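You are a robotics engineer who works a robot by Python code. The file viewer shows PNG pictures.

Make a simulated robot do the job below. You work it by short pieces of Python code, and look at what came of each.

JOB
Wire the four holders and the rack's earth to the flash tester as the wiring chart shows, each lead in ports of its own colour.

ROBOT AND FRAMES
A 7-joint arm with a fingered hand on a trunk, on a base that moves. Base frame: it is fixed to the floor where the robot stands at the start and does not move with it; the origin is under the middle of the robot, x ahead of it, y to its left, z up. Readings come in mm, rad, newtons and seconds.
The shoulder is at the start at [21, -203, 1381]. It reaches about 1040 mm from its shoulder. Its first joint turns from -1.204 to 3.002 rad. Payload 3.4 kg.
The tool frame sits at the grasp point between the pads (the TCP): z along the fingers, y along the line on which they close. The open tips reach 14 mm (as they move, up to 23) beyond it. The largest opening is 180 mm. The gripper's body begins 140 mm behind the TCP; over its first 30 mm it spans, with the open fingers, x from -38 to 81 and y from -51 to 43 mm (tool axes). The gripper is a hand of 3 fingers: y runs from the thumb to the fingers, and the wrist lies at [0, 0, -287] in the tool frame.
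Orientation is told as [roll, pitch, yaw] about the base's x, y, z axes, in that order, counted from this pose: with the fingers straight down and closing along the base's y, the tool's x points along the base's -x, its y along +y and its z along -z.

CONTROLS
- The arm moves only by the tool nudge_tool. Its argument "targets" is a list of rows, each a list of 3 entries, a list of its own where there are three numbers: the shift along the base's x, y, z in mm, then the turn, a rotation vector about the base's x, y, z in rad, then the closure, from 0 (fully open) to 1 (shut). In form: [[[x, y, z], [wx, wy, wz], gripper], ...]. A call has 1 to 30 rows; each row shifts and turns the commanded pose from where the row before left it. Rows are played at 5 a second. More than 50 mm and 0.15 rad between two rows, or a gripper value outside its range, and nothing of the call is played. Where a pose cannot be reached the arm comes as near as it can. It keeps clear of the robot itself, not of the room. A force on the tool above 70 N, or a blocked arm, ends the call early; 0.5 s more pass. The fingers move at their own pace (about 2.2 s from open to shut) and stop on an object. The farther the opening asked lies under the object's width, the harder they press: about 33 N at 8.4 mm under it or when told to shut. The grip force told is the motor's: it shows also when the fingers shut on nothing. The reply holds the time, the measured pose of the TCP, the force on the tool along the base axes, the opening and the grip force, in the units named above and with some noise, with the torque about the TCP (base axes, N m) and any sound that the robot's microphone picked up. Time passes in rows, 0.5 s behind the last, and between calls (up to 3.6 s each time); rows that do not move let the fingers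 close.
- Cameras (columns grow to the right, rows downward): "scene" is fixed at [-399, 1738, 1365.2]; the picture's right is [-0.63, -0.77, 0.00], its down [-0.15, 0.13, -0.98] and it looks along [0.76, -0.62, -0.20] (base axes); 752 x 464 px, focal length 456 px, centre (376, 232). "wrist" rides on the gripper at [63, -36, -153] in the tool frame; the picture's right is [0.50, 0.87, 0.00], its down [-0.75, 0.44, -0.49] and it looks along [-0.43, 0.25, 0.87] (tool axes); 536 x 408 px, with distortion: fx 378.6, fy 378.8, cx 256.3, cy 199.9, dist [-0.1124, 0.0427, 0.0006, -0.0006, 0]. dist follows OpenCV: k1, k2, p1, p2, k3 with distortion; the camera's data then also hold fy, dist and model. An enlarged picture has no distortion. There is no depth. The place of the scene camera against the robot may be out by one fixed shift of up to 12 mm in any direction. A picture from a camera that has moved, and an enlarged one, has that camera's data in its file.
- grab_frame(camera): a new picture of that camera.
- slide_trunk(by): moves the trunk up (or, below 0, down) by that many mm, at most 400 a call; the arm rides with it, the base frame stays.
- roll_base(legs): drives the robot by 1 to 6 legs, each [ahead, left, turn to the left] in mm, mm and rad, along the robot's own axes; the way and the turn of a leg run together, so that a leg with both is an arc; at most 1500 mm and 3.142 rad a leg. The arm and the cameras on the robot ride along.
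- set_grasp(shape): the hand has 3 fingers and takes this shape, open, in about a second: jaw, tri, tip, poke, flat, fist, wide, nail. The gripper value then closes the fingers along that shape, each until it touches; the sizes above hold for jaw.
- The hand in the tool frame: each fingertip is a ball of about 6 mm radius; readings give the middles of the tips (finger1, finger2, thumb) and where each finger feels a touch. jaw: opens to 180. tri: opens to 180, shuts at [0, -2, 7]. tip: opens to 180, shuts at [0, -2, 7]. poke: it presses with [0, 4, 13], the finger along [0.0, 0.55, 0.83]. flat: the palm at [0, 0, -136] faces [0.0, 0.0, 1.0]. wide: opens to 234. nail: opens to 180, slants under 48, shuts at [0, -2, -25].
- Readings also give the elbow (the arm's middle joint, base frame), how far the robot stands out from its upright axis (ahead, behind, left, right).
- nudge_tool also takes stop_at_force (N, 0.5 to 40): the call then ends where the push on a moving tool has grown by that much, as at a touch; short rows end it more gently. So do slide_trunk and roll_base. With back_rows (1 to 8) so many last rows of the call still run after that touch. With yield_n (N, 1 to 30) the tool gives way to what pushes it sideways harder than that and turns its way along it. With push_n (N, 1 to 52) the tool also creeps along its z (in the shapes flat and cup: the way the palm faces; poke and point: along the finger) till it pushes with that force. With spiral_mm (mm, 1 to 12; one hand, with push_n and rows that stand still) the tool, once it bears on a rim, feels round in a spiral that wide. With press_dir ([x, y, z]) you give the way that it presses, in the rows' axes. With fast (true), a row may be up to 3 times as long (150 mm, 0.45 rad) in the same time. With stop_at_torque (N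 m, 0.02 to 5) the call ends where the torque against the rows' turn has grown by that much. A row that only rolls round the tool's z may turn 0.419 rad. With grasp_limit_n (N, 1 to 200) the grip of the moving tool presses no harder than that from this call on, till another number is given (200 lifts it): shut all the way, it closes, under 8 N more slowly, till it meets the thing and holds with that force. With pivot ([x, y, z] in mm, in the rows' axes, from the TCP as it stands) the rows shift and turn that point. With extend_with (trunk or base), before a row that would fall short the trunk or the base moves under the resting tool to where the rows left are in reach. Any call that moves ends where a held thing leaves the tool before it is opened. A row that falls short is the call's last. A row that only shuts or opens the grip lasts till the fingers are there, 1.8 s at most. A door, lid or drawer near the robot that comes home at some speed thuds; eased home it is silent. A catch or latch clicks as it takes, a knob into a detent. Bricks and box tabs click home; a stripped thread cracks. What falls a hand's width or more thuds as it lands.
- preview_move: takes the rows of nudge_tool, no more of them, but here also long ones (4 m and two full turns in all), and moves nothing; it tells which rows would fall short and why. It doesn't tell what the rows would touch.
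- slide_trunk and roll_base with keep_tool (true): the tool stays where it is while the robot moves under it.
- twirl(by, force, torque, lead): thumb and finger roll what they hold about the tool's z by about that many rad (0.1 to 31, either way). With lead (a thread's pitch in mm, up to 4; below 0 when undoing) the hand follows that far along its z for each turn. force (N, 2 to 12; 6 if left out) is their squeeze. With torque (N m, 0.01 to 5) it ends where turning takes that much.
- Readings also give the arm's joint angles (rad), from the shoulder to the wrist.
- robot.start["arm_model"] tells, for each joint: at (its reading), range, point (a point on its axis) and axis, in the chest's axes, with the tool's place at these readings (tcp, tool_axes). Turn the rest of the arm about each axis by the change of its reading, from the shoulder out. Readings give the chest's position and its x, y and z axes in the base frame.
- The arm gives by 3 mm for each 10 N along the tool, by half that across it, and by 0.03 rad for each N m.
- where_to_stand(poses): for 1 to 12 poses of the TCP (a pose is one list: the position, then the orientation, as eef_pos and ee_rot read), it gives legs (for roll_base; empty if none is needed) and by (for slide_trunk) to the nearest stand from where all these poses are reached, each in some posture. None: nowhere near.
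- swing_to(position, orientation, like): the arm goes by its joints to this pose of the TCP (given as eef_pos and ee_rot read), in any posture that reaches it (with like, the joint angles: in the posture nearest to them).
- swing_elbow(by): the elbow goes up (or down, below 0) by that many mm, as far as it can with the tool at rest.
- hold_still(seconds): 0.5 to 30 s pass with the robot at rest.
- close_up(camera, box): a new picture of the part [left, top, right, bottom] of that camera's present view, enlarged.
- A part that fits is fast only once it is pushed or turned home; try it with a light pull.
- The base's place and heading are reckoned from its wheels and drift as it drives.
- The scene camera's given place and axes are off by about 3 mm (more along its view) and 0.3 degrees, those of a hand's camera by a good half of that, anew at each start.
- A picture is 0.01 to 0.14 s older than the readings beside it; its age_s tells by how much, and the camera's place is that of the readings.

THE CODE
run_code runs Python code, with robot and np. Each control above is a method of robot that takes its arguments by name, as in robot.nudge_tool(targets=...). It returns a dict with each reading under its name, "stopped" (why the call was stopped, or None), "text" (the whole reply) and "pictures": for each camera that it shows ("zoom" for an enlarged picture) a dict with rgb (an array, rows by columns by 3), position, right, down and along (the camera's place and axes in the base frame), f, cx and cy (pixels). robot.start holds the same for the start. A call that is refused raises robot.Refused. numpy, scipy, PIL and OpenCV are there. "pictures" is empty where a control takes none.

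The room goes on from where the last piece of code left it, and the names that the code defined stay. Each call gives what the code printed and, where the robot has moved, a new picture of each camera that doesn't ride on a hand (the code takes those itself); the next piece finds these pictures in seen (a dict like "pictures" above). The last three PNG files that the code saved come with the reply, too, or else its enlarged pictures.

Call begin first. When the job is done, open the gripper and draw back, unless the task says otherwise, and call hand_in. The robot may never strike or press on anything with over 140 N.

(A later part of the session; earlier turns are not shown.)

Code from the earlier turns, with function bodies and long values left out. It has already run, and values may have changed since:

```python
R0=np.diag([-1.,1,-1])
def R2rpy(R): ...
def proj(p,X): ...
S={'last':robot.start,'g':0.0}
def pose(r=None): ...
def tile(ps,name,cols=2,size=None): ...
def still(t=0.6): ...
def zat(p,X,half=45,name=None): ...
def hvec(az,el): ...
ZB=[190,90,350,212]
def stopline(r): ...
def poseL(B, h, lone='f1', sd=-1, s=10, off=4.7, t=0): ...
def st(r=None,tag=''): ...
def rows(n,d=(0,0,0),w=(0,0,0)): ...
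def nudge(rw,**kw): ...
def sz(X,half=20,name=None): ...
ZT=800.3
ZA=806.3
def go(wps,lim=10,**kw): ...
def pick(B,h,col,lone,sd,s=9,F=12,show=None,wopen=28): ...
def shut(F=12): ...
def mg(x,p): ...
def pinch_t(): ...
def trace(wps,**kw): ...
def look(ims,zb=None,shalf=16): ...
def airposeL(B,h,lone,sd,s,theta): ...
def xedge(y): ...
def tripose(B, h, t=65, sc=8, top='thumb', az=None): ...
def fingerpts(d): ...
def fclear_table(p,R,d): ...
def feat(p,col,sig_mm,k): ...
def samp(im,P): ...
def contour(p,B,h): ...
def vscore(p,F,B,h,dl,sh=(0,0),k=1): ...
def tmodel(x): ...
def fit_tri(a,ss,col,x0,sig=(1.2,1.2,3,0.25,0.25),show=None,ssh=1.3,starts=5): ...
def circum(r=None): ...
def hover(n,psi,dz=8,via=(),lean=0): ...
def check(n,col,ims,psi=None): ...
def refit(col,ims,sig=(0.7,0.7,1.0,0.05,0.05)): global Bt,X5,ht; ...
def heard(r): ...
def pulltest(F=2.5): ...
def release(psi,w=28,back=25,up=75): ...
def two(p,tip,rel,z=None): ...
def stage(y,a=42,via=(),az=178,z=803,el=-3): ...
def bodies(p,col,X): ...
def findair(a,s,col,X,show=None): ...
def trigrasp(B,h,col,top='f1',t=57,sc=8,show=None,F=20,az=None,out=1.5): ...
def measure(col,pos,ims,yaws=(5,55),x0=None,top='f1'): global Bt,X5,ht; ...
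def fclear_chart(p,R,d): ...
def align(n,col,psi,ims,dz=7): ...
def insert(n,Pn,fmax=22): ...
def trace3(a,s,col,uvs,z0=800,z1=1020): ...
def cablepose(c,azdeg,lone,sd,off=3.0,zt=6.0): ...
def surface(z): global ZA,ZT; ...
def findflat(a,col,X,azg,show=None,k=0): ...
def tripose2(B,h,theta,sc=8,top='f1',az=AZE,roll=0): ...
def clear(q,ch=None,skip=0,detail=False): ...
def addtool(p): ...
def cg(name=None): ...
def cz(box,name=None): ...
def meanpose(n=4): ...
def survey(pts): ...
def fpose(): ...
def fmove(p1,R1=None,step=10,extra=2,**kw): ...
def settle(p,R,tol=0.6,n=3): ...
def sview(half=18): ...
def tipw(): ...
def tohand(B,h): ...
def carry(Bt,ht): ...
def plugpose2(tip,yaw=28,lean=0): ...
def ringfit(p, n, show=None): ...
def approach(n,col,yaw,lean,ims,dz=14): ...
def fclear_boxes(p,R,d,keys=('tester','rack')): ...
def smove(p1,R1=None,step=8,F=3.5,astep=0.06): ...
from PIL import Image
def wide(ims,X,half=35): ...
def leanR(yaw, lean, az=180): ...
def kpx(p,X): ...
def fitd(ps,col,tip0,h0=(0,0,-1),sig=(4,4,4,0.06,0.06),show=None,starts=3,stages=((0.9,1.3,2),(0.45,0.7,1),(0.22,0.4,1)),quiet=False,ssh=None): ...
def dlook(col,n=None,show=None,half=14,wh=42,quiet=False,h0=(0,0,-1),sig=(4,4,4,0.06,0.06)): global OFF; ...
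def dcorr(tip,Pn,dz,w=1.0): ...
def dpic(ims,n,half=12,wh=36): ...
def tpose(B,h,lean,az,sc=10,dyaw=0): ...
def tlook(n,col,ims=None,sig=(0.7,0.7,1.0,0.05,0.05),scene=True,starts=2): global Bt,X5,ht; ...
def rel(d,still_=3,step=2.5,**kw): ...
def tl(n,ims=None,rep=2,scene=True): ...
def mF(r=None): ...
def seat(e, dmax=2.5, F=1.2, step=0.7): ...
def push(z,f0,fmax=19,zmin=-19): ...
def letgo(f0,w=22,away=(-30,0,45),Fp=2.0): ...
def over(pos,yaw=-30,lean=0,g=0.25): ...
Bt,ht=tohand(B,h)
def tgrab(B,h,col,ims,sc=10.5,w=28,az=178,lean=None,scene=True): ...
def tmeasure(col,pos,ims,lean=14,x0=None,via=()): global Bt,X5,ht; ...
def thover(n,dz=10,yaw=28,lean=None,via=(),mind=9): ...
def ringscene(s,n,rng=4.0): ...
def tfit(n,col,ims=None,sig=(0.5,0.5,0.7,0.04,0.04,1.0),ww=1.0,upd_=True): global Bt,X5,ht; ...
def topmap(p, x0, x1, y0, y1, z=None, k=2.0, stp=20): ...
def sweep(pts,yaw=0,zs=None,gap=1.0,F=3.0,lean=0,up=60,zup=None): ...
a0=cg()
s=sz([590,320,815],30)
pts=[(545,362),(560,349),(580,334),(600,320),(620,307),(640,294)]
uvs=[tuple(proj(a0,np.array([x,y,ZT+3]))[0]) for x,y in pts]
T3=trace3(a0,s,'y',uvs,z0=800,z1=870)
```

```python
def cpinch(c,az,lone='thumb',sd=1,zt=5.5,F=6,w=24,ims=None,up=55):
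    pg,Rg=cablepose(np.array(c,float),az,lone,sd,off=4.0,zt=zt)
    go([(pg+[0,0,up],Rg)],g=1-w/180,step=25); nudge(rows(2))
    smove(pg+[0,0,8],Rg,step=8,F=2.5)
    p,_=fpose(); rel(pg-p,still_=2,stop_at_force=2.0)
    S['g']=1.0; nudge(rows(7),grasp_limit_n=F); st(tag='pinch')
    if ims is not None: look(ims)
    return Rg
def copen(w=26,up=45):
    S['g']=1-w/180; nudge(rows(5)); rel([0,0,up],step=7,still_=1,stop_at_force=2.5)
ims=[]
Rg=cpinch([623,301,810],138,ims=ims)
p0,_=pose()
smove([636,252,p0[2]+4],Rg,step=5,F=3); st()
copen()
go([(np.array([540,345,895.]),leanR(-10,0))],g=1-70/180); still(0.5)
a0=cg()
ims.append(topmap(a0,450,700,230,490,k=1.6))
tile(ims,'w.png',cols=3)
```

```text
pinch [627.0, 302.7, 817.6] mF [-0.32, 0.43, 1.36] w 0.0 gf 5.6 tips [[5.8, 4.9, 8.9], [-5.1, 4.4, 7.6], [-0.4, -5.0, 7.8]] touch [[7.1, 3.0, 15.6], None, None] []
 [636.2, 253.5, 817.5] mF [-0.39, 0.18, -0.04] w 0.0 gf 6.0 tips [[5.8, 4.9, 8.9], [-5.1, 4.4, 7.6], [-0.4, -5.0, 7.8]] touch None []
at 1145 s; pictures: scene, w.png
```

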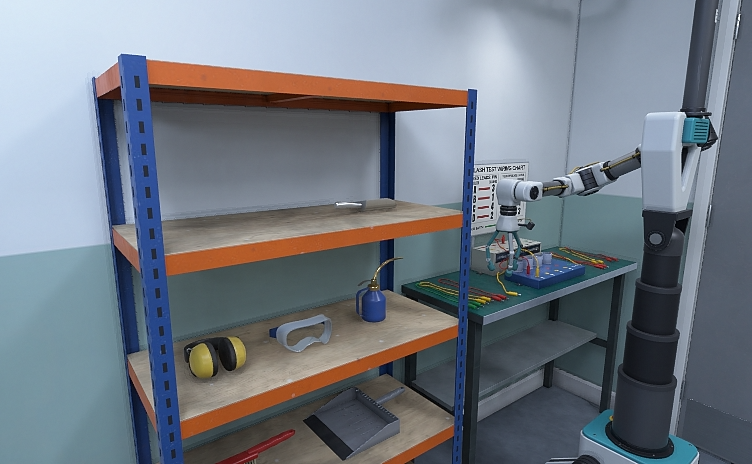

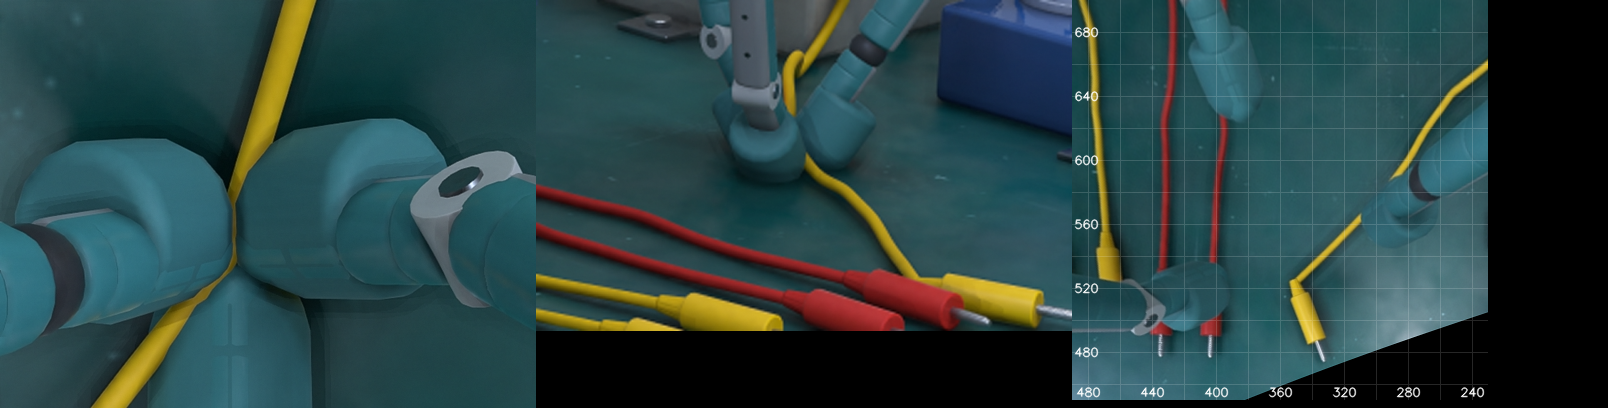

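```python
def flatpick(col,X,azg,ims,lone='thumb',sd=1,yawv=None,s=14):
    global Bt,ht
    X=np.array([X[0],X[1],ZA],float)
    _,Rg=poseL(X,hvec(np.radians(azg),0),lone,sd,s)
    go([(X+[0,0,85],Rg)],g=1-60/180,step=30); still(0.5)
    a0=cg(); a=zat(a0,X,70)
    B,h=findflat(a,col,X,azg,None)[:2]
    tmp=[]
    B,h=pick(B,h,col,lone,sd,s=s,show=tmp); ims.append(tmp[-1])
    shut(10)
    w=S['last']['width']
    Bt,ht=tohand(B,h)
    p0,Ra=pose(); smove(p0+[0,0,16],Ra,step=5)
    w=S['last']['width']; ims.append(cz(ZB)['rgb'])
    if w<6: raise RuntimeError('pick failed w=%.1f'%w)
    return B,h
ims=[]
flatpick('y',(502,343),200,ims)
a,s=stage(295,a=45)
B,h=findair(a,s,'y',[400,295,760],ims)
print('from edge',xedge(B[1])-B[0])
tile(ims,'w.png',cols=2)
```

```text
fit B [515.409 349.271 806.3  ] az -159.2 el -0.0 [(280, 0.06)]
fit B [515.947 347.843 806.3  ] az -159.2 el -0.0 [(206, 0.09)]
fit B [515.029 347.701 806.301] az -159.2 el -0.0 [(310, 0.07)]
pressed [500.4, 348.4, 815.1] mF [-0.21, -0.2, 1.44] w 28.4 gf 0.0 tips [[17.2, 9.8, 6.9], [-16.2, 9.8, 6.6], [0.6, -20.3, 7.2]] touch [[17.6, 9.9, 13.5], [-17.2, 10.6, 14.0], [0.6, -22.5, 13.9]] []
fit B [515.451 347.357 806.301] az -159.2 el -0.0 [(329, 0.1)]
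pinch pt in hand [-0.901 -5.478  7.976]
shut [500.1, 348.0, 815.1] mF [-0.54, -0.95, 3.65] w 10.6 gf 10.2 tips [[4.4, 5.1, 6.9], [-6.5, 5.6, 6.2], [0.3, -15.3, 7.1]] touch [[2.2, 1.8, 6.9], [-4.8, 2.4, 7.4], [0.4, -11.4, 7.4]] []
 [374.0, 301.4, 812.6] mF [-0.01, -0.07, 0.0] w 10.1 gf 10.3 tips [[3.1, 4.8, 6.9], [-4.9, 4.3, 5.6], [0.3, -15.3, 7.1]] touch [[2.1, 1.2, 6.9], None, [0.3, -11.9, 8.5]] []
blob [401.555 290.167 756.579] [0.6379389303203862, 0.6379389303202104] [-0.431  0.094 -0.897]
fitw B [408.186 288.607 769.138] az 167.0 el -64.3 [(96, 0.1), (236, 0.07)]
from edge 24.37688735340015
at 1169 s; pictures: scene, w.png
```

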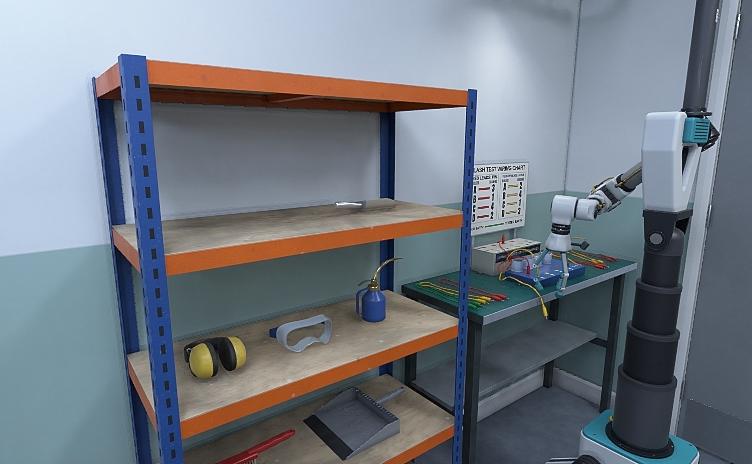

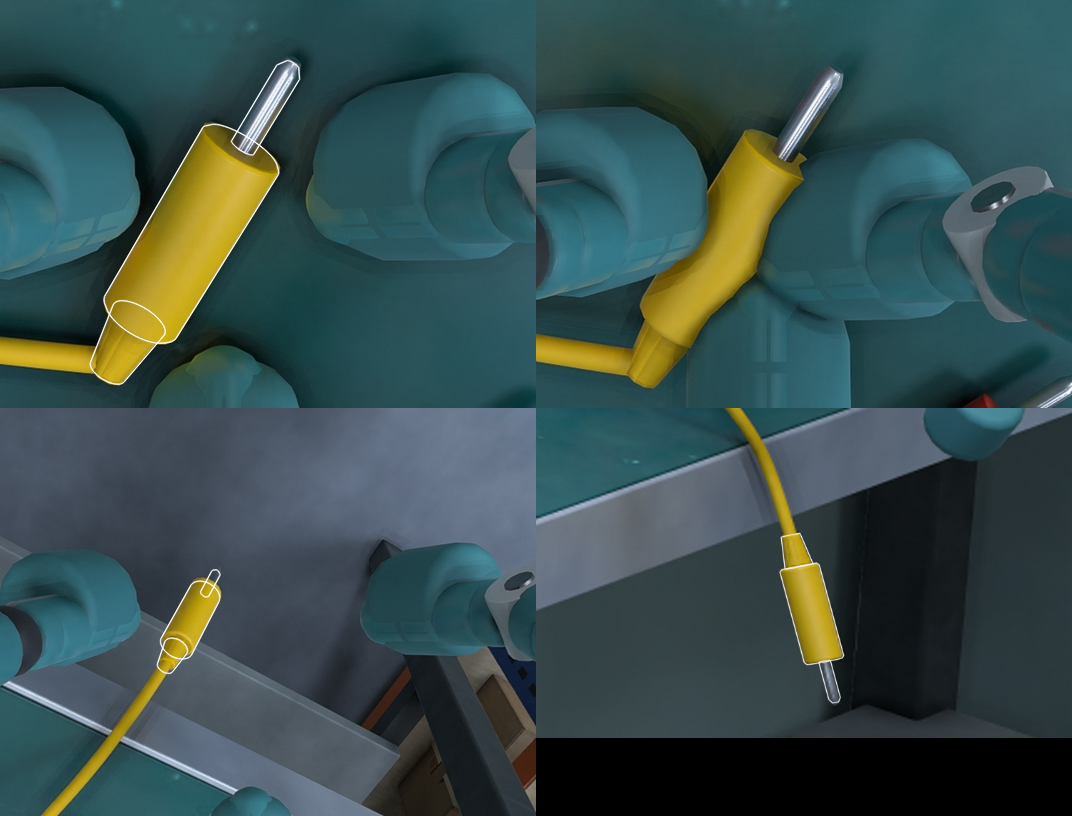

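```python
Bs_,hs_=B,h
ims=[]
go([(np.array([420,280,960.]),leanR(10,5)),(np.array([600,160,1060.]),leanR(20,8)),(np.array([715,80,1010.]),leanR(28,10))],g=1-80/180); still(0.5)
a0=cg(); s=sz([740,90,910],30)
ims.append(topmap(a0,640,830,-30,210,z=910,k=2.2)); ims.append(s['rgb'])
tile(ims,'w.png',cols=2)
```

```text
at 1174 s; pictures: scene, w.png
```

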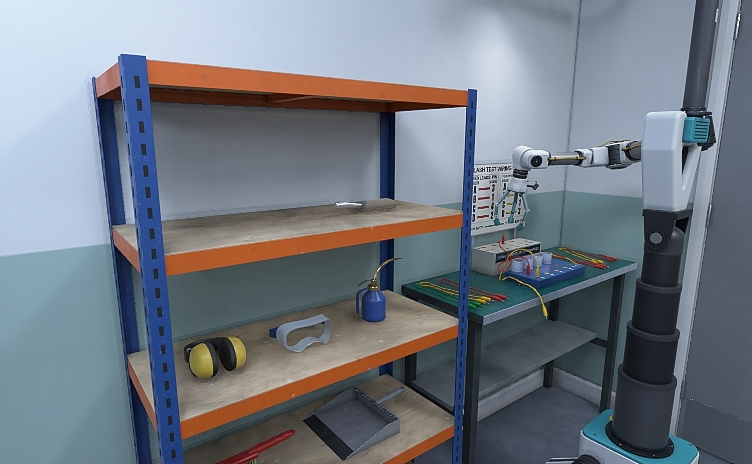

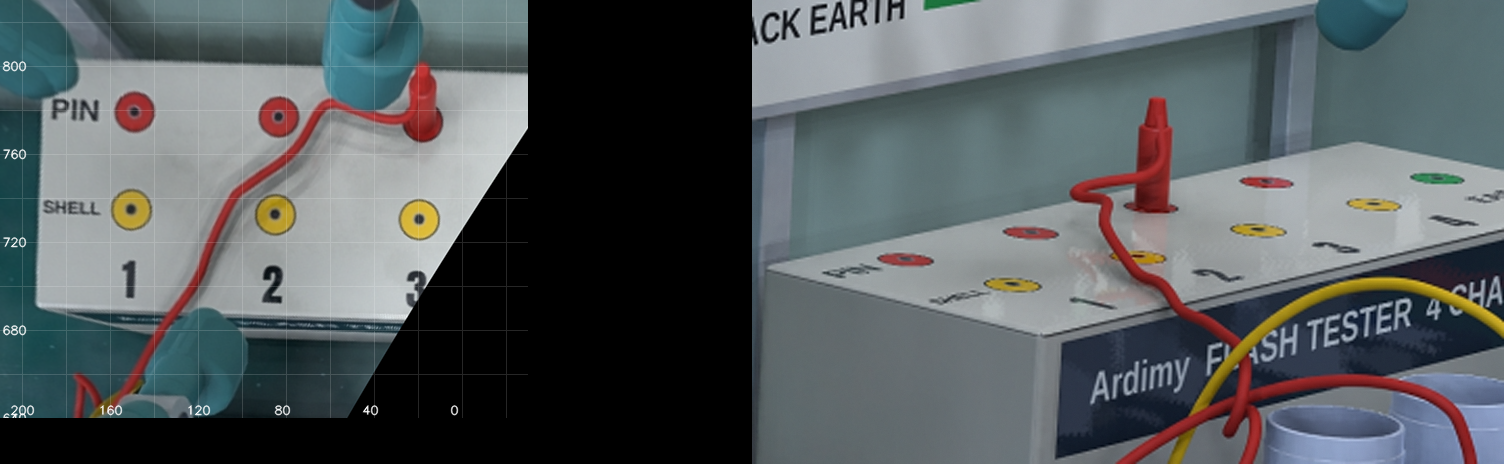

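```python
def tr(a0,s,col,pts,z,z0,z1):
    uvs=[tuple(proj(a0,np.array([x,y,z]))[0]) for x,y in pts]
    return trace3(a0,s,col,uvs,z0=z0,z1=z1)
T3=tr(a0,s,'r',[(783,62),(765,74),(752,90),(742,103),(720,113),(700,122)],910,900,945)
```

```text
(np.int64(187), np.int64(124)) [[779.2, 62.5, 914.1]]
(np.int64(212), np.int64(125)) [[763.3, 72.0, 914.7], [759.6, 70.3, 922.4], [750.6, 66.0, 941.0]]
(np.int64(241), np.int64(135)) [[750.3, 89.1, 912.6], [743.8, 84.6, 927.9], [738.7, 81.0, 939.8]]
(np.int64(261), np.int64(143)) [[741.0, 101.3, 912.7], [731.0, 92.3, 938.5]]
(np.int64(294), np.int64(143)) [[722.0, 114.8, 906.7], [715.9, 106.7, 927.2]]
(np.int64(326), np.int64(140)) [[701.4, 124.7, 903.8]]
at 1174 s; pictures: none, as the robot has not moved
```

```python
ims=[]
c=np.array([745.5,95,912.6])
for lone,sd in (('thumb',1),('f1',-1),('f2',1),('thumb',-1),('f1',1),('f2',-1)):
    pg,Rg=cablepose(c,127,lone,sd,off=4,zt=5.5); print(lone,sd,np.degrees(R2rpy(Rg))[2].round(),round(fclear_chart(pg,Rg,12),1),end=' | ')
```

```text
thumb 1 -53.0 7.4 | f1 -1 -113.0 22.1 | f2 1 -173.0 7.4 | thumb -1 127.0 18.2 | f1 1 67.0 2.8 | f2 -1 7.0 22.1 |
at 1174 s; pictures: none, as the robot has not moved
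```

```python
ims=[]
Rg=cpinch(c,127,'f2',-1,ims=None,up=50)
p0,_=pose()
smove([735,70,p0[2]+6],Rg,step=5,F=2.5); smove([722,42,p0[2]+1],Rg,step=5,F=2.5); st()
copen(w=24,up=50)
go([(np.array([715,80,1010.]),leanR(28,10))],g=1-80/180); still(0.5)
a0=cg(); s=sz([740,90,910],30)
ims.append(topmap(a0,640,830,-30,210,z=910,k=2.2)); ims.append(s['rgb'])
tile(ims,'w.png',cols=2)
```

```text
Traceback (most recent call last):
  File "code159", line 2, in <module>
    Rg=cpinch(c,127,'f2',-1,ims=None,up=50)
  File "code154", line 3, in cpinch
    go([(pg+[0,0,up],Rg)],g=1-w/180,step=25); nudge(rows(2))
    ~~^^^^^^^^^^^^^^^^^^^^^^^^^^^^^^^^^^^^^^
  File "code48", line 17, in go
    if wst[0]<lim: raise RuntimeError('clearance %s'%(wst,))
                   ^^^^^^^^^^^^^^^^^^^^^^^^^^^^^^^^^^^^^^^^^
RuntimeError: clearance (-0.3675916103510417, 'chart', array([742.,  93., 968.]))
at 1174 s; pictures: scene
```

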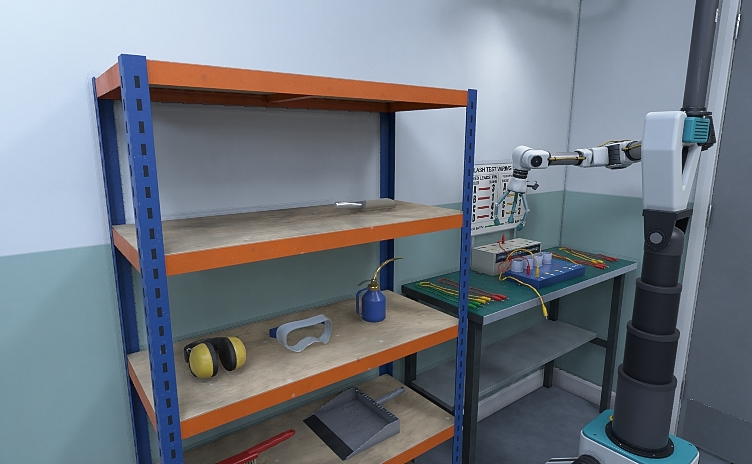

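```python
def cpinch(c,az,lone='thumb',sd=1,zt=5.5,F=6,w=24,ims=None,up=55,lean=0):
    c=np.array(c,float)
    pg,Rg=cablepose(c,az,lone,sd,off=4.0,zt=zt)
    if lean:
        L=leanR(0,lean)@R0.T; pg=c+L@(pg-c); Rg=L@Rg
    go([(pg-Rg[:,2]*up,Rg)],g=1-w/180,step=25); nudge(rows(2))
    smove(pg-Rg[:,2]*8,Rg,step=8,F=2.5)
    p,_=fpose(); rel(pg-p,still_=2,stop_at_force=2.0)
    S['g']=1.0; nudge(rows(7),grasp_limit_n=F); st(tag='pinch')
    if ims is not None: look(ims)
    return Rg
ims=[]
Rg=cpinch(c,127,'f2',-1,ims=None,up=50,lean=9)
p0,_=pose()
smove([735,70,p0[2]+6],Rg,step=5,F=2.5); smove([722,42,p0[2]+1],Rg,step=5,F=2.5); st()
copen(w=24,up=50)
go([(np.array([715,80,1010.]),leanR(28,10))],g=1-80/180); still(0.5)
a0=cg(); s=sz([740,90,910],30)
ims.append(topmap(a0,640,830,-30,210,z=910,k=2.2)); ims.append(s['rgb'])
tile(ims,'w.png',cols=2)
```

```text
pinch [742.4, 91.8, 917.8] mF [0.02, -0.16, 0.12] w 0.0 gf 5.4 tips [[5.0, 2.9, 9.1], [-7.8, 4.7, 8.4], [0.7, -5.7, 8.1]] touch None []
 [723.3, 41.6, 919.1] mF [-0.09, 0.15, 0.13] w 0.0 gf 6.3 tips [[5.0, 2.9, 9.1], [-7.8, 4.7, 8.4], [0.6, -6.0, 7.9]] touch None []
at 1193 s; pictures: scene, w.png
```

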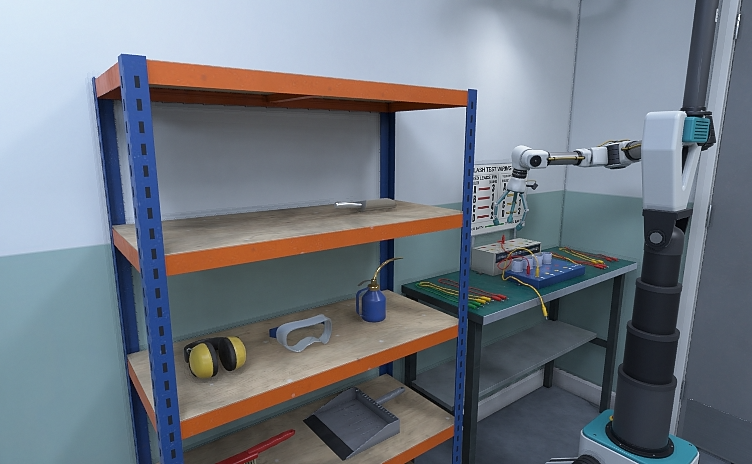

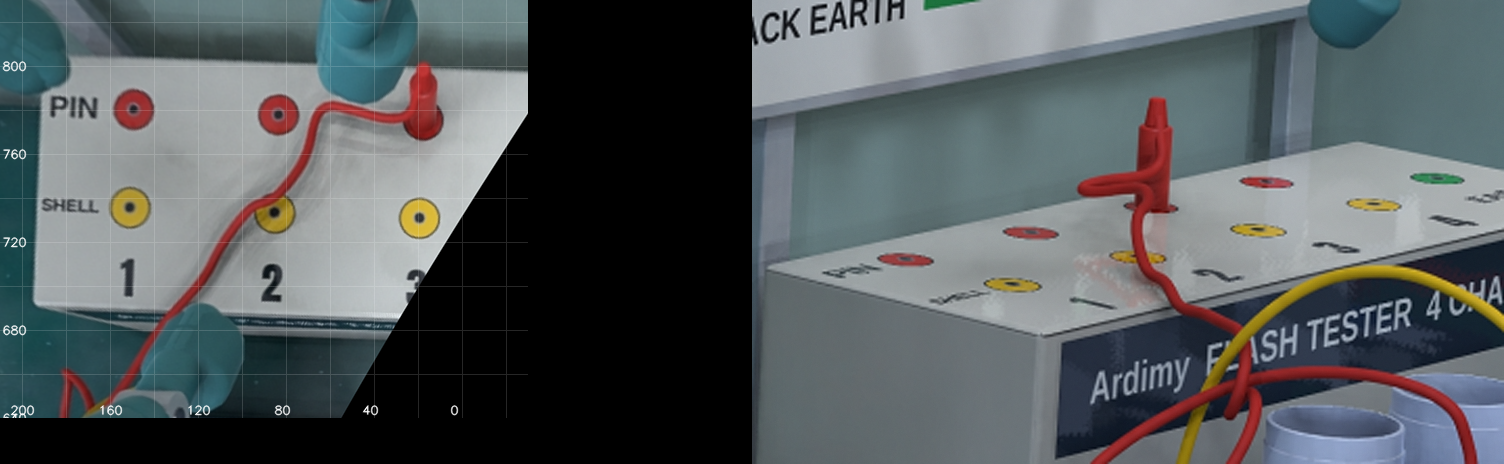

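```python
ims=[]
go([(np.array([660,125,985.]),leanR(28,6))],g=1-80/180); still(0.5)
a0=cg(); s=sz([660,150,880],30)
ims.append(topmap(a0,560,760,30,270,z=895,k=2.2)); ims.append(s['rgb'])
tile(ims,'w.png',cols=2)
```

```text
at 1194 s; pictures: scene, w.png
```

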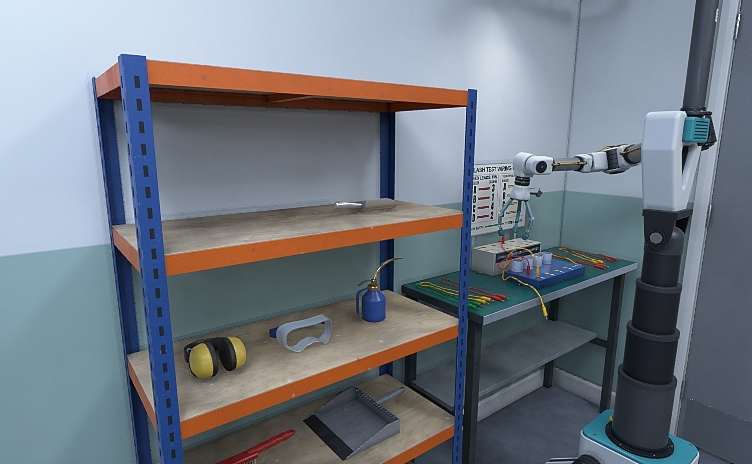

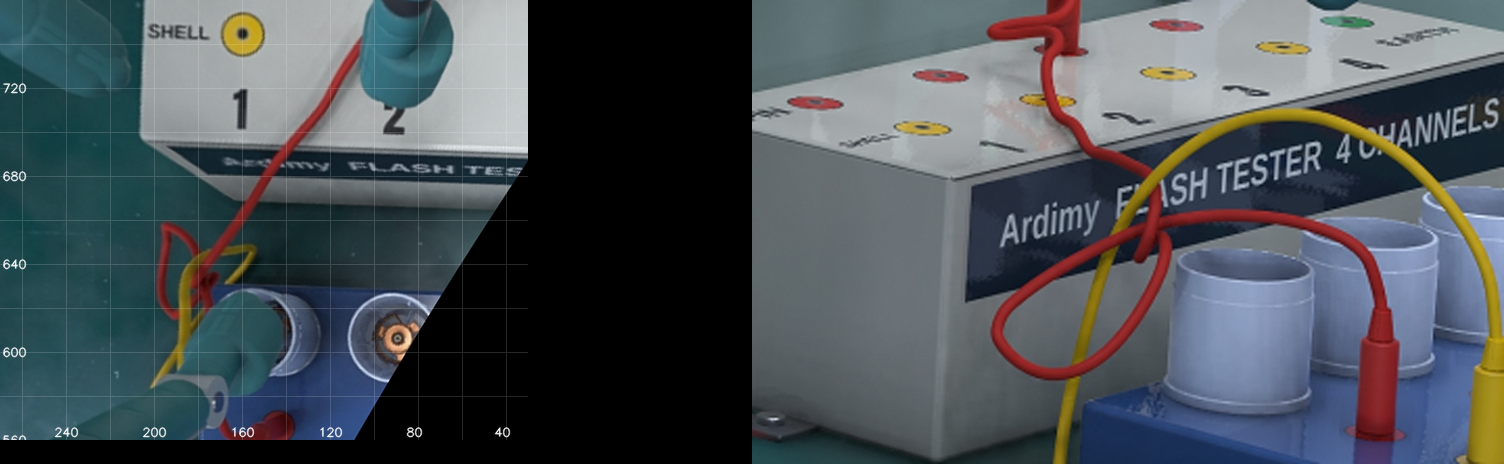

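```python
T3=tr(a0,s,'r',[(700,130),(688,142),(676,151),(664,159),(652,168)],895,860,915)
```

```text
(np.int64(221), np.int64(145)) [[697.3, 128.5, 905.5]]
(np.int64(244), np.int64(149)) [[686.2, 139.2, 903.8]]
(np.int64(260), np.int64(151)) [[677.7, 146.0, 903.5]]
(np.int64(287), np.int64(151)) [[670.8, 168.6, 869.6], [661.7, 154.3, 905.2]]
(np.int64(309), np.int64(153)) [[655.0, 174.0, 879.7], [649.6, 162.4, 906.1]]
at 1194 s; pictures: none, as the robot has not moved
```

```python
ims=[]
Rg=cpinch([667,151.5,904.5],150,'thumb',1,zt=6.5,ims=None,up=50)
p0,_=pose()
smove([668,120,935],Rg,step=6,F=2.5); smove([668,40,935],Rg,step=6,F=2.5); st()
s=sz([660,100,890],36); ims.append(s['rgb'])
smove([664,5,925],Rg,step=6,F=2.5); st()
s=sz([660,100,890],36); ims.append(s['rgb'])
tile(ims,'w.png',cols=2)
```

```text
pinch [671.8, 153.7, 912.0] mF [0.14, -0.13, 0.32] w 0.0 gf 5.8 tips [[7.1, 5.2, 7.7], [-7.2, 5.2, 9.6], [0.5, -6.5, 8.4]] touch None []
 [666.4, 40.1, 935.4] mF [-1.74, 2.15, -0.61] w 0.0 gf 6.4 tips [[7.1, 5.2, 7.7], [-6.3, 4.3, 9.1], [0.5, -6.5, 8.4]] touch None []
["stopped in row 8: the force on the tool changed by as much as was asked; the commanded pose now lies on the row's line, as far along as the tool got"]
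 [665.1, 11.4, 925.9] mF None w 0.0 gf 6.6 tips [[6.6, 5.7, 8.3], [-6.8, 5.1, 8.6], [0.5, -6.5, 8.4]] touch None ["stopped in row 8: the force on the tool changed by as much as was asked; the commanded pose now lies on the row's line, as far along as the tool got"]
at 1212 s; pictures: scene, w.png
```

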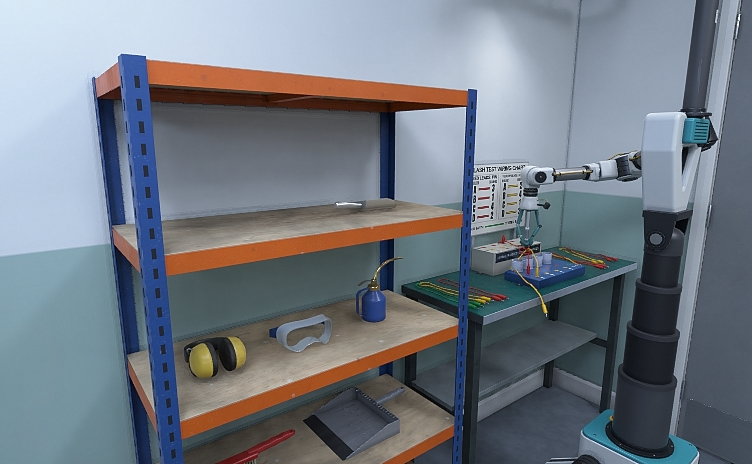

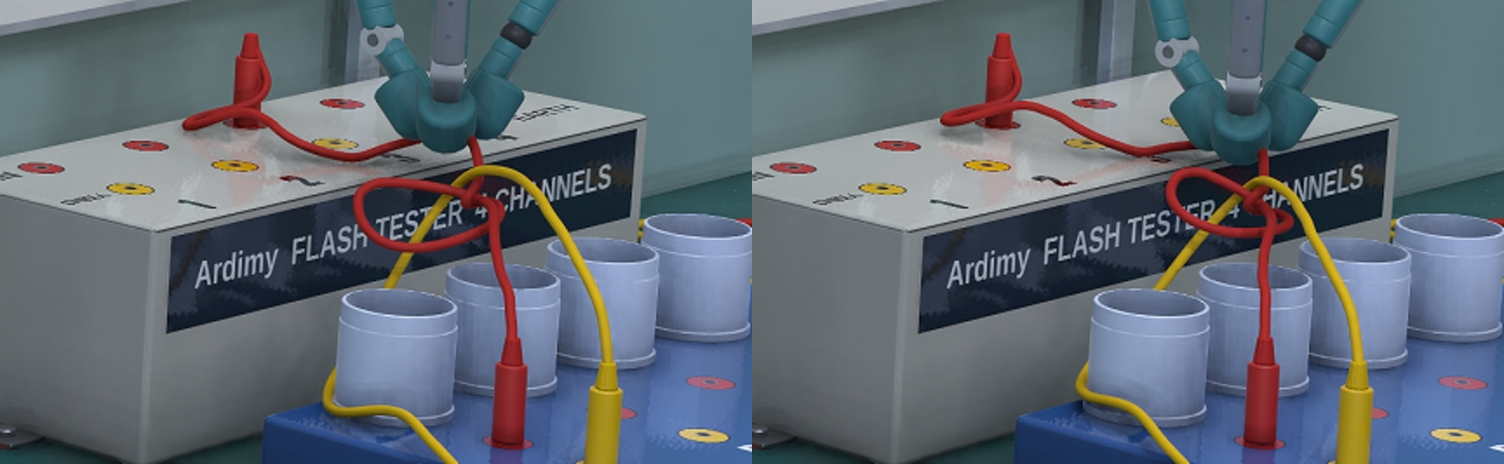

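```python
ims=[]
nudge(rows(3)); st()
rel([-2,38,5],step=5,still_=3); st()
s=sz([630,110,905],14); ims.append(s['rgb'])
a0=cg(); a=zat(a0,[630,100,905],110); ims.append(a['rgb'])
s=sz([560,220,830],45); ims.append(s['rgb']); ims.append(a0['rgb'])
tile(ims,'w.png',cols=2)
```

```text
[665.1, 11.4, 926.1] mF [-1.72, 2.17, -0.26] w 0.0 gf 6.2 tips [[6.6, 5.7, 8.3], [-6.8, 5.1, 8.6], [0.5, -6.5, 8.4]] touch None []
 [663.0, 50.2, 931.5] mF [-0.32, -0.02, 0.37] w 0.0 gf 5.9 tips [[7.1, 4.6, 8.3], [-6.8, 5.1, 8.6], [0.5, -6.5, 8.4]] touch None []
at 1215 s; pictures: scene, w.png
```

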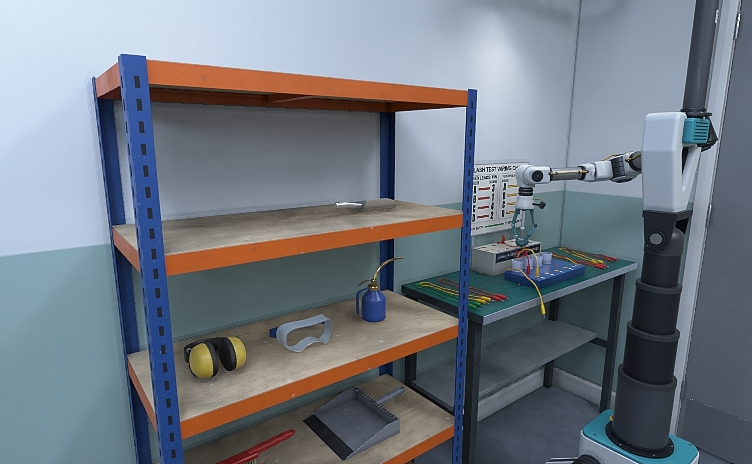

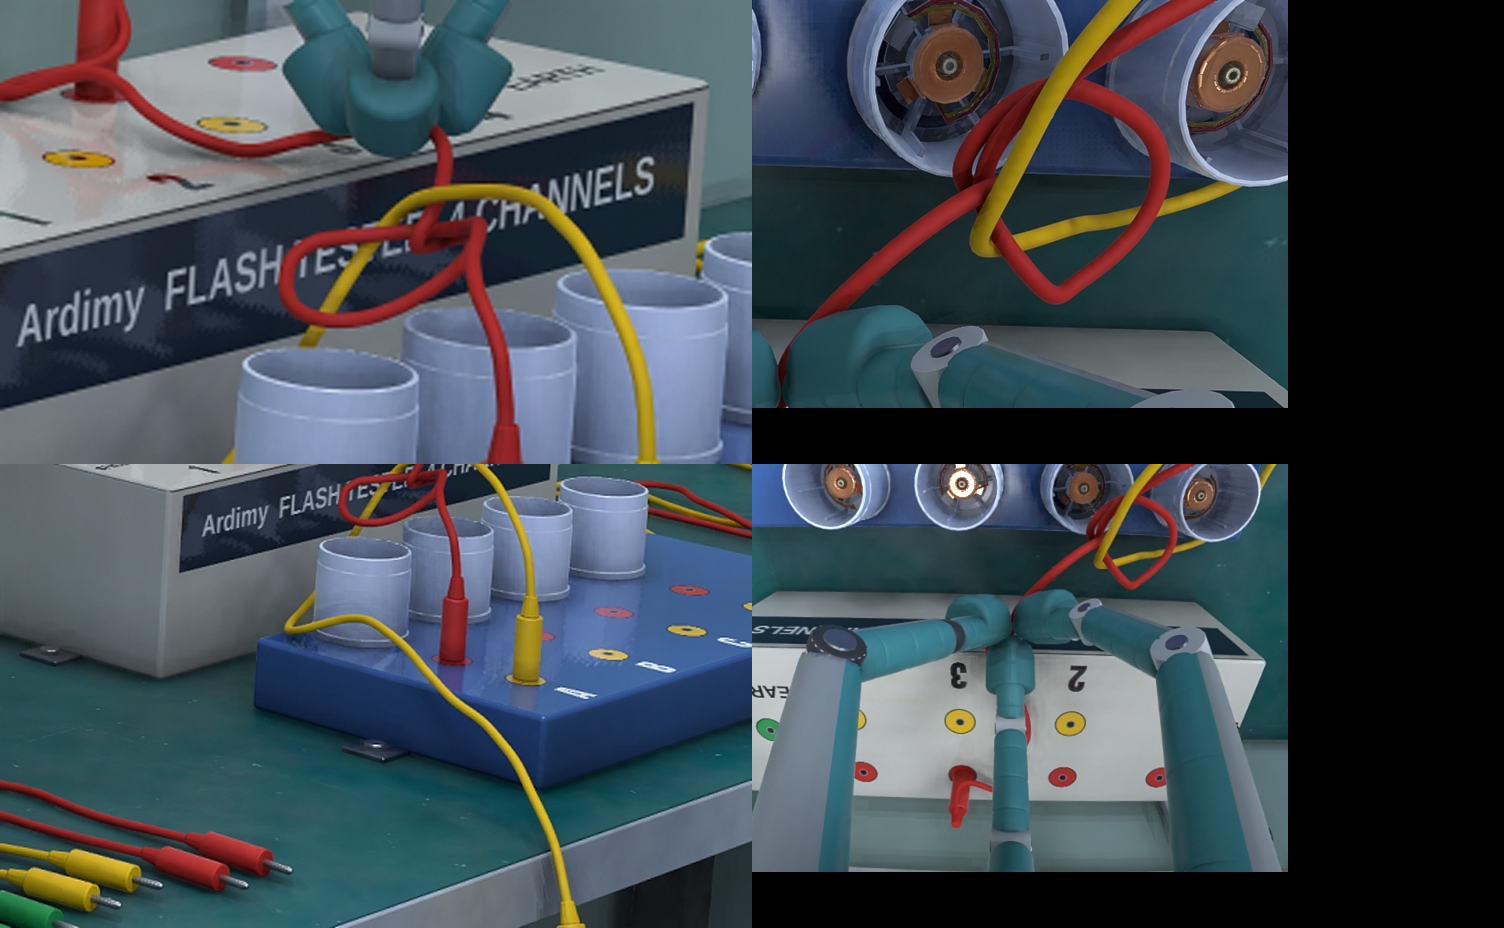

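```python
ims=[]
smove([664,32,912],Rg,step=5,F=2.0); st()
copen(w=22,up=55)
go([(np.array([715,80,1010.]),leanR(28,10))],g=1-80/180); still(0.5)
a0=cg(); s=sz([700,90,900],36)
ims.append(topmap(a0,640,830,-30,210,z=905,k=2.2)); ims.append(s['rgb'])
tile(ims,'w.png',cols=2)
```

```text
[663.9, 32.2, 912.4] mF [-0.69, 1.0, 0.73] w 0.0 gf 6.1 tips [[7.1, 4.6, 8.3], [-6.8, 5.1, 8.6], [0.5, -6.5, 8.4]] touch None []
at 1224 s; pictures: scene, w.png
```

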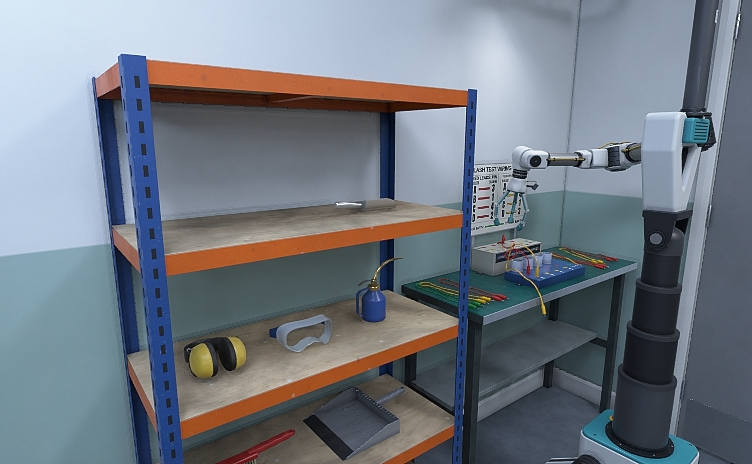

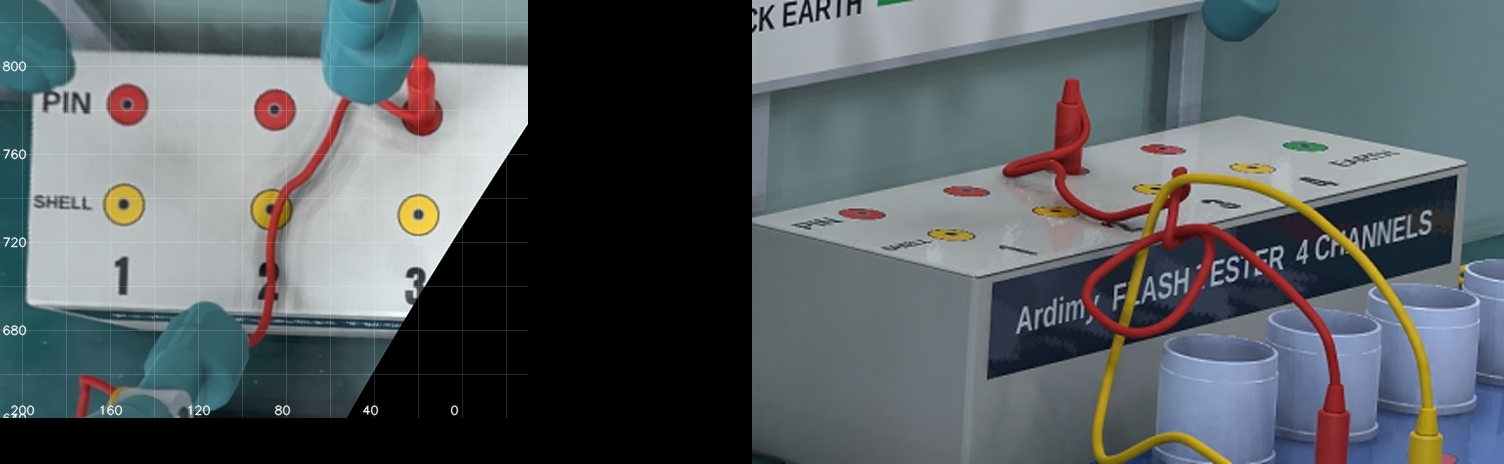

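```python
T3=tr(a0,s,'r',[(770,59),(760,64),(750,74),(742,81),(725,86),(705,87)],905,900,935)
```

```text
(np.int64(199), np.int64(109)) [[765.7, 57.1, 913.7], [757.7, 54.1, 930.5]]
(np.int64(214), np.int64(109)) [[751.8, 60.2, 924.3]]
(np.int64(234), np.int64(112)) [[743.1, 69.6, 919.8], [737.5, 66.2, 934.2]]
(np.int64(251), np.int64(117)) [[741.8, 83.3, 900.9], [738.7, 81.0, 909.5], [735.2, 78.3, 919.3]]
(np.int64(270), np.int64(113)) [[727.1, 86.3, 904.7]]
(np.int64(295), np.int64(101)) [[707.5, 87.1, 904.8], [701.0, 78.7, 933.7]]
at 1224 s; pictures: none, as the robot has not moved
```

```python
ims=[]
Rg=cpinch([748,64.5,921],135,'f2',-1,zt=4.5,ims=ims,up=50,lean=9)
p0,_=pose()
smove([715,30,930],Rg,step=5,F=2.0); st()
smove([690,12,925],Rg,step=4,F=1.8); st()
s=sz([700,90,900],36); ims.append(s['rgb'])
tile(ims,'w.png',cols=3)
```

```text
pinch [745.1, 62.3, 925.3] mF [0.06, -0.05, 0.04] w 0.1 gf 5.8 tips [[4.5, 4.3, 8.8], [-4.0, 4.0, 8.2], [0.0, -3.2, 8.4]] touch None []
 [715.2, 27.8, 930.0] mF [-0.19, -0.04, -0.02] w 0.1 gf 6.0 tips [[4.0, 3.0, 8.2], [-4.0, 3.1, 8.2], [0.1, -4.8, 7.6]] touch None []
 [689.7, 10.7, 925.9] mF [-0.54, -0.17, 0.06] w 0.1 gf 6.4 tips [[4.0, 3.0, 8.2], [-4.0, 3.1, 8.2], [0.1, -4.8, 7.6]] touch None []
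at 1237 s; pictures: scene
```

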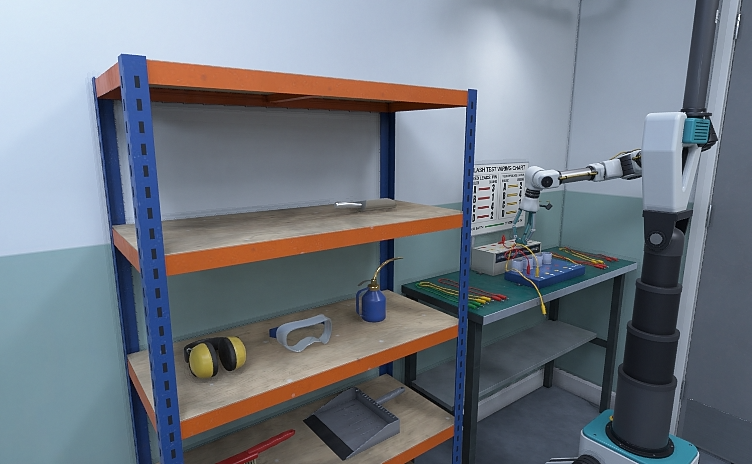

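```python
tile(ims,'w.png',cols=2)
```

```text
at 1237 s; pictures: w.png
```

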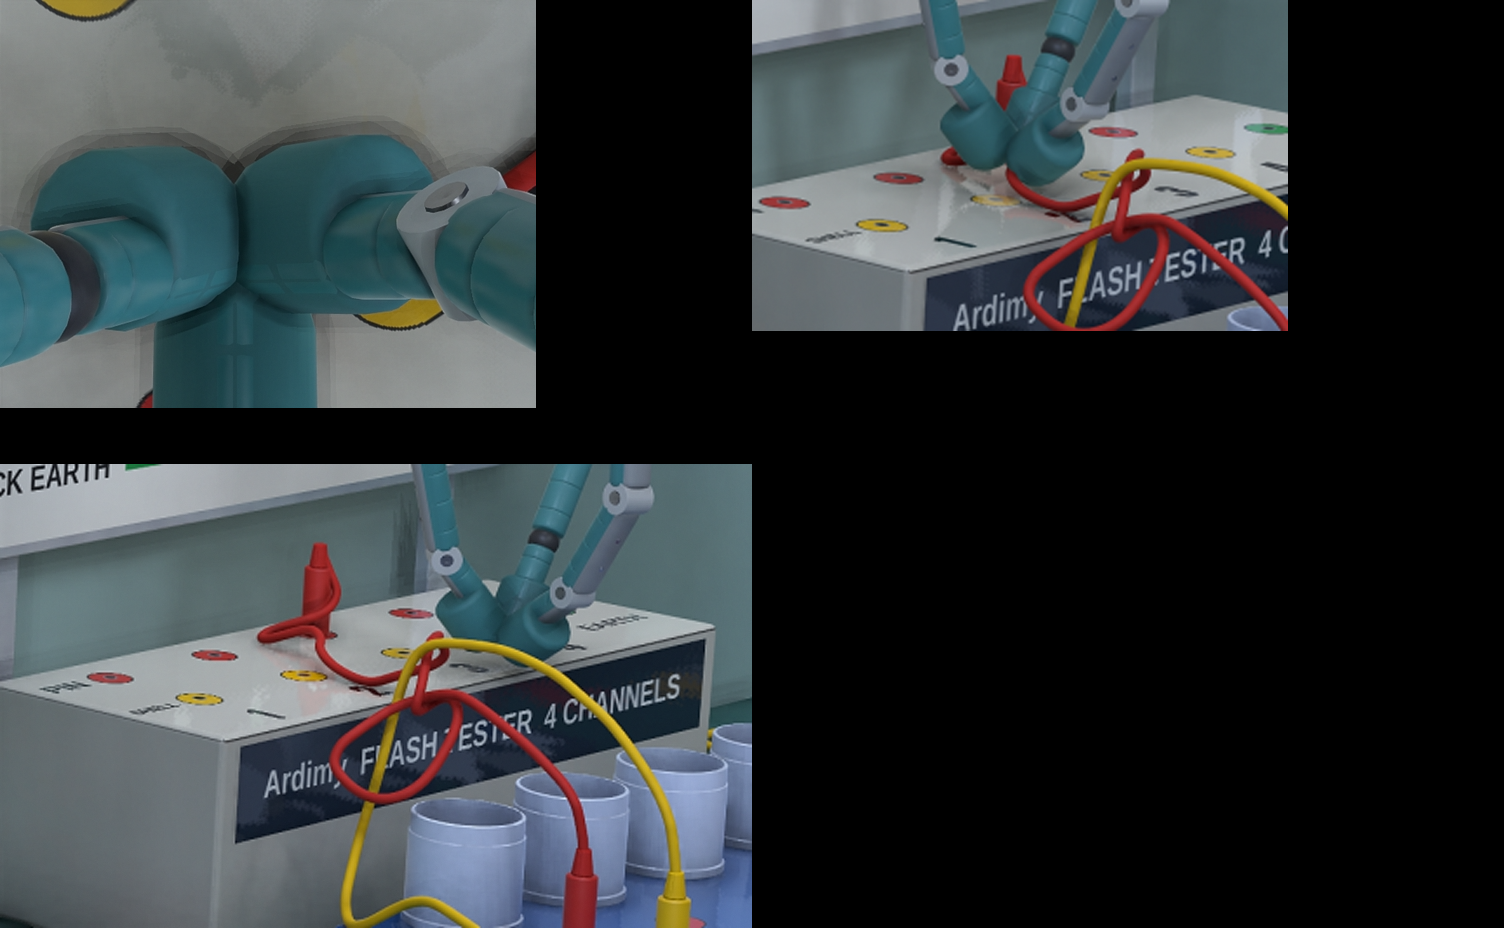

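```python
ims=[]
rel([0,0,50],step=10,still_=0)
go([(np.array([715,25,1000.]),leanR(28,10))],g=1-80/180); still(0.5); a1=cg()
go([(np.array([712,105,1000.]),leanR(28,10))],g=1-80/180); still(0.5); a0=cg()
ims.append(topmap(a0,640,830,-30,210,z=905,k=2.2)); ims.append(topmap(a1,640,830,-30,210,z=905,k=2.2))
tile(ims,'w.png',cols=2)
```

```text
at 1244 s; pictures: scene, w.png
```

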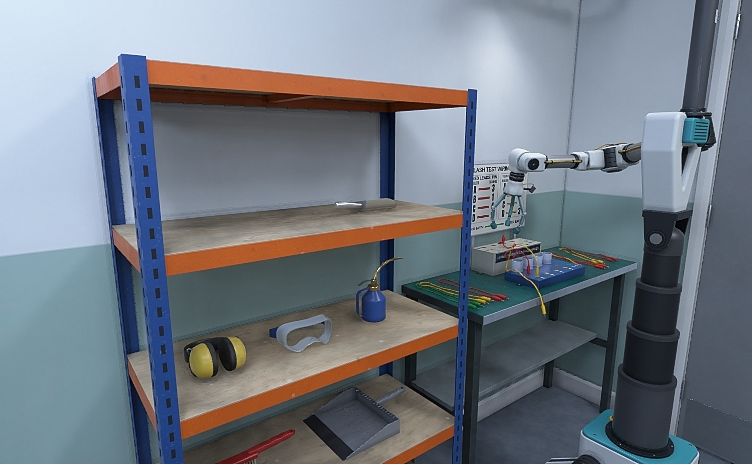

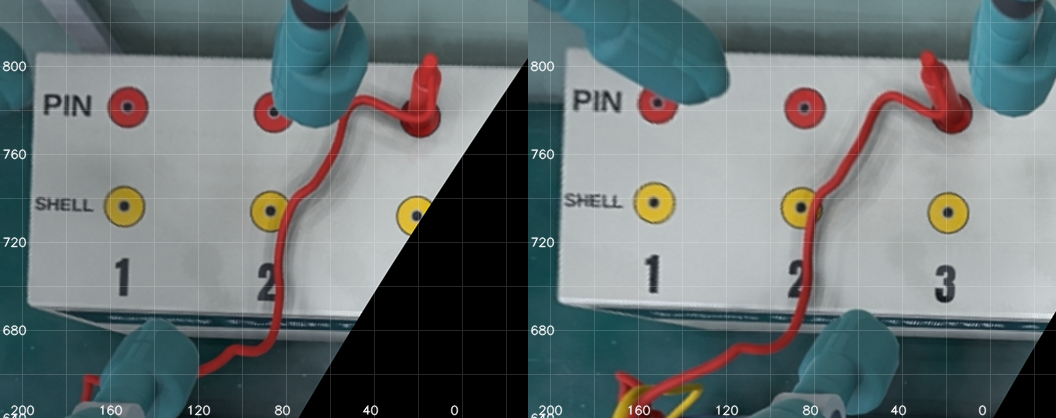

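```python
T3=tr(a0,a1,'r',[(770,55),(760,59),(750,65),(744,72),(730,80),(710,82)],905,900,935)
```

```text
(np.int64(162), np.int64(84)) [[768.5, 54.7, 910.2]]
(np.int64(184), np.int64(80)) [[750.6, 59.8, 917.2]]
(np.int64(190), np.int64(80)) [[747.6, 61.9, 916.4]]
(np.int64(207), np.int64(83)) [[738.8, 69.0, 917.4]]
(np.int64(233), np.int64(85)) [[728.3, 79.7, 909.0]]
(np.int64(264), np.int64(73)) [[708.3, 84.2, 903.7]]
at 1244 s; pictures: none, as the robot has not moved
```

```python
ims=[]
Rg=cpinch([746,63.5,913],135,'f2',-1,zt=5.0,ims=None,up=50,lean=9)
p0,_=pose()
smove([722,38,925],Rg,step=5,F=2.0); st()
s=sz([720,70,910],26); ims.append(s['rgb'])
smove([690,12,922],Rg,step=4,F=1.8); st()
s=sz([720,70,910],26); ims.append(s['rgb'])
tile(ims,'w.png',cols=2)
```

```text
pinch [743.1, 59.8, 917.9] mF [-0.01, -0.11, 0.01] w 0.0 gf 6.2 tips [[6.8, 4.3, 9.0], [-6.3, 4.2, 7.5], [-0.2, -6.6, 7.8]] touch None []
 [722.0, 36.8, 923.1] mF [-0.47, 0.29, -0.43] w 0.0 gf 5.3 tips [[6.8, 4.3, 9.0], [-6.3, 4.2, 7.5], [-0.2, -6.6, 7.8]] touch None []
 [690.5, 11.5, 923.8] mF [0.25, 0.69, -0.45] w 0.0 gf 5.7 tips [[6.8, 4.3, 9.0], [-6.3, 4.2, 7.5], [-0.2, -6.6, 7.8]] touch None []
at 1257 s; pictures: scene, w.png
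```

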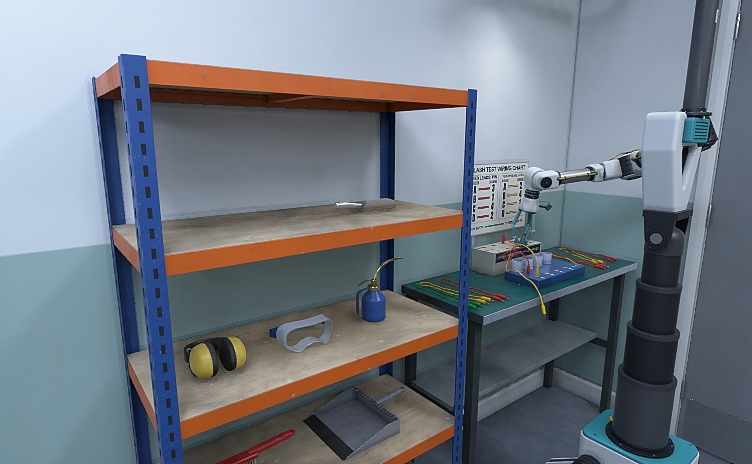

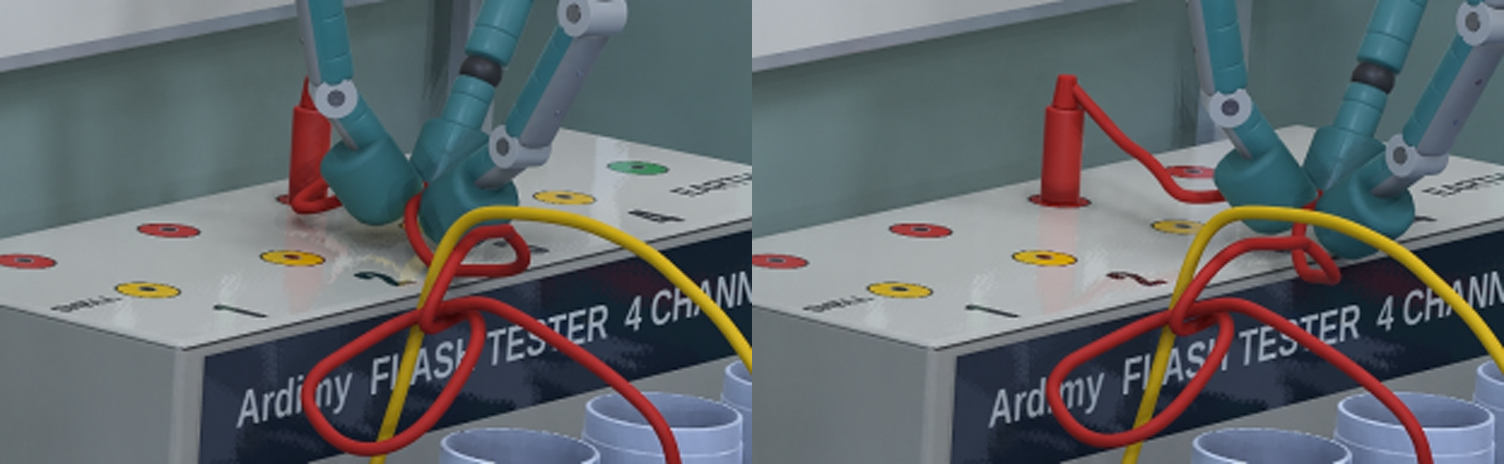

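```python
ims=[]
smove([676,8,922],Rg,step=3,F=1.5); st()
smove([680,25,918],Rg,step=4,F=2); 
copen(w=22,up=55)
go([(np.array([715,45,1000.]),leanR(28,10))],g=1-80/180); still(0.5)
a0=cg(); s=sz([700,90,900],36)
ims.append(topmap(a0,640,830,-30,210,z=905,k=2.2)); ims.append(s['rgb'])
tile(ims,'w.png',cols=2)
```

```text
[676.8, 8.0, 921.6] mF [1.11, 0.19, 0.59] w 0.0 gf 6.0 tips [[6.8, 4.3, 9.0], [-6.3, 4.2, 7.5], [-0.2, -6.6, 7.8]] touch None []
at 1267 s; pictures: scene, w.png
```

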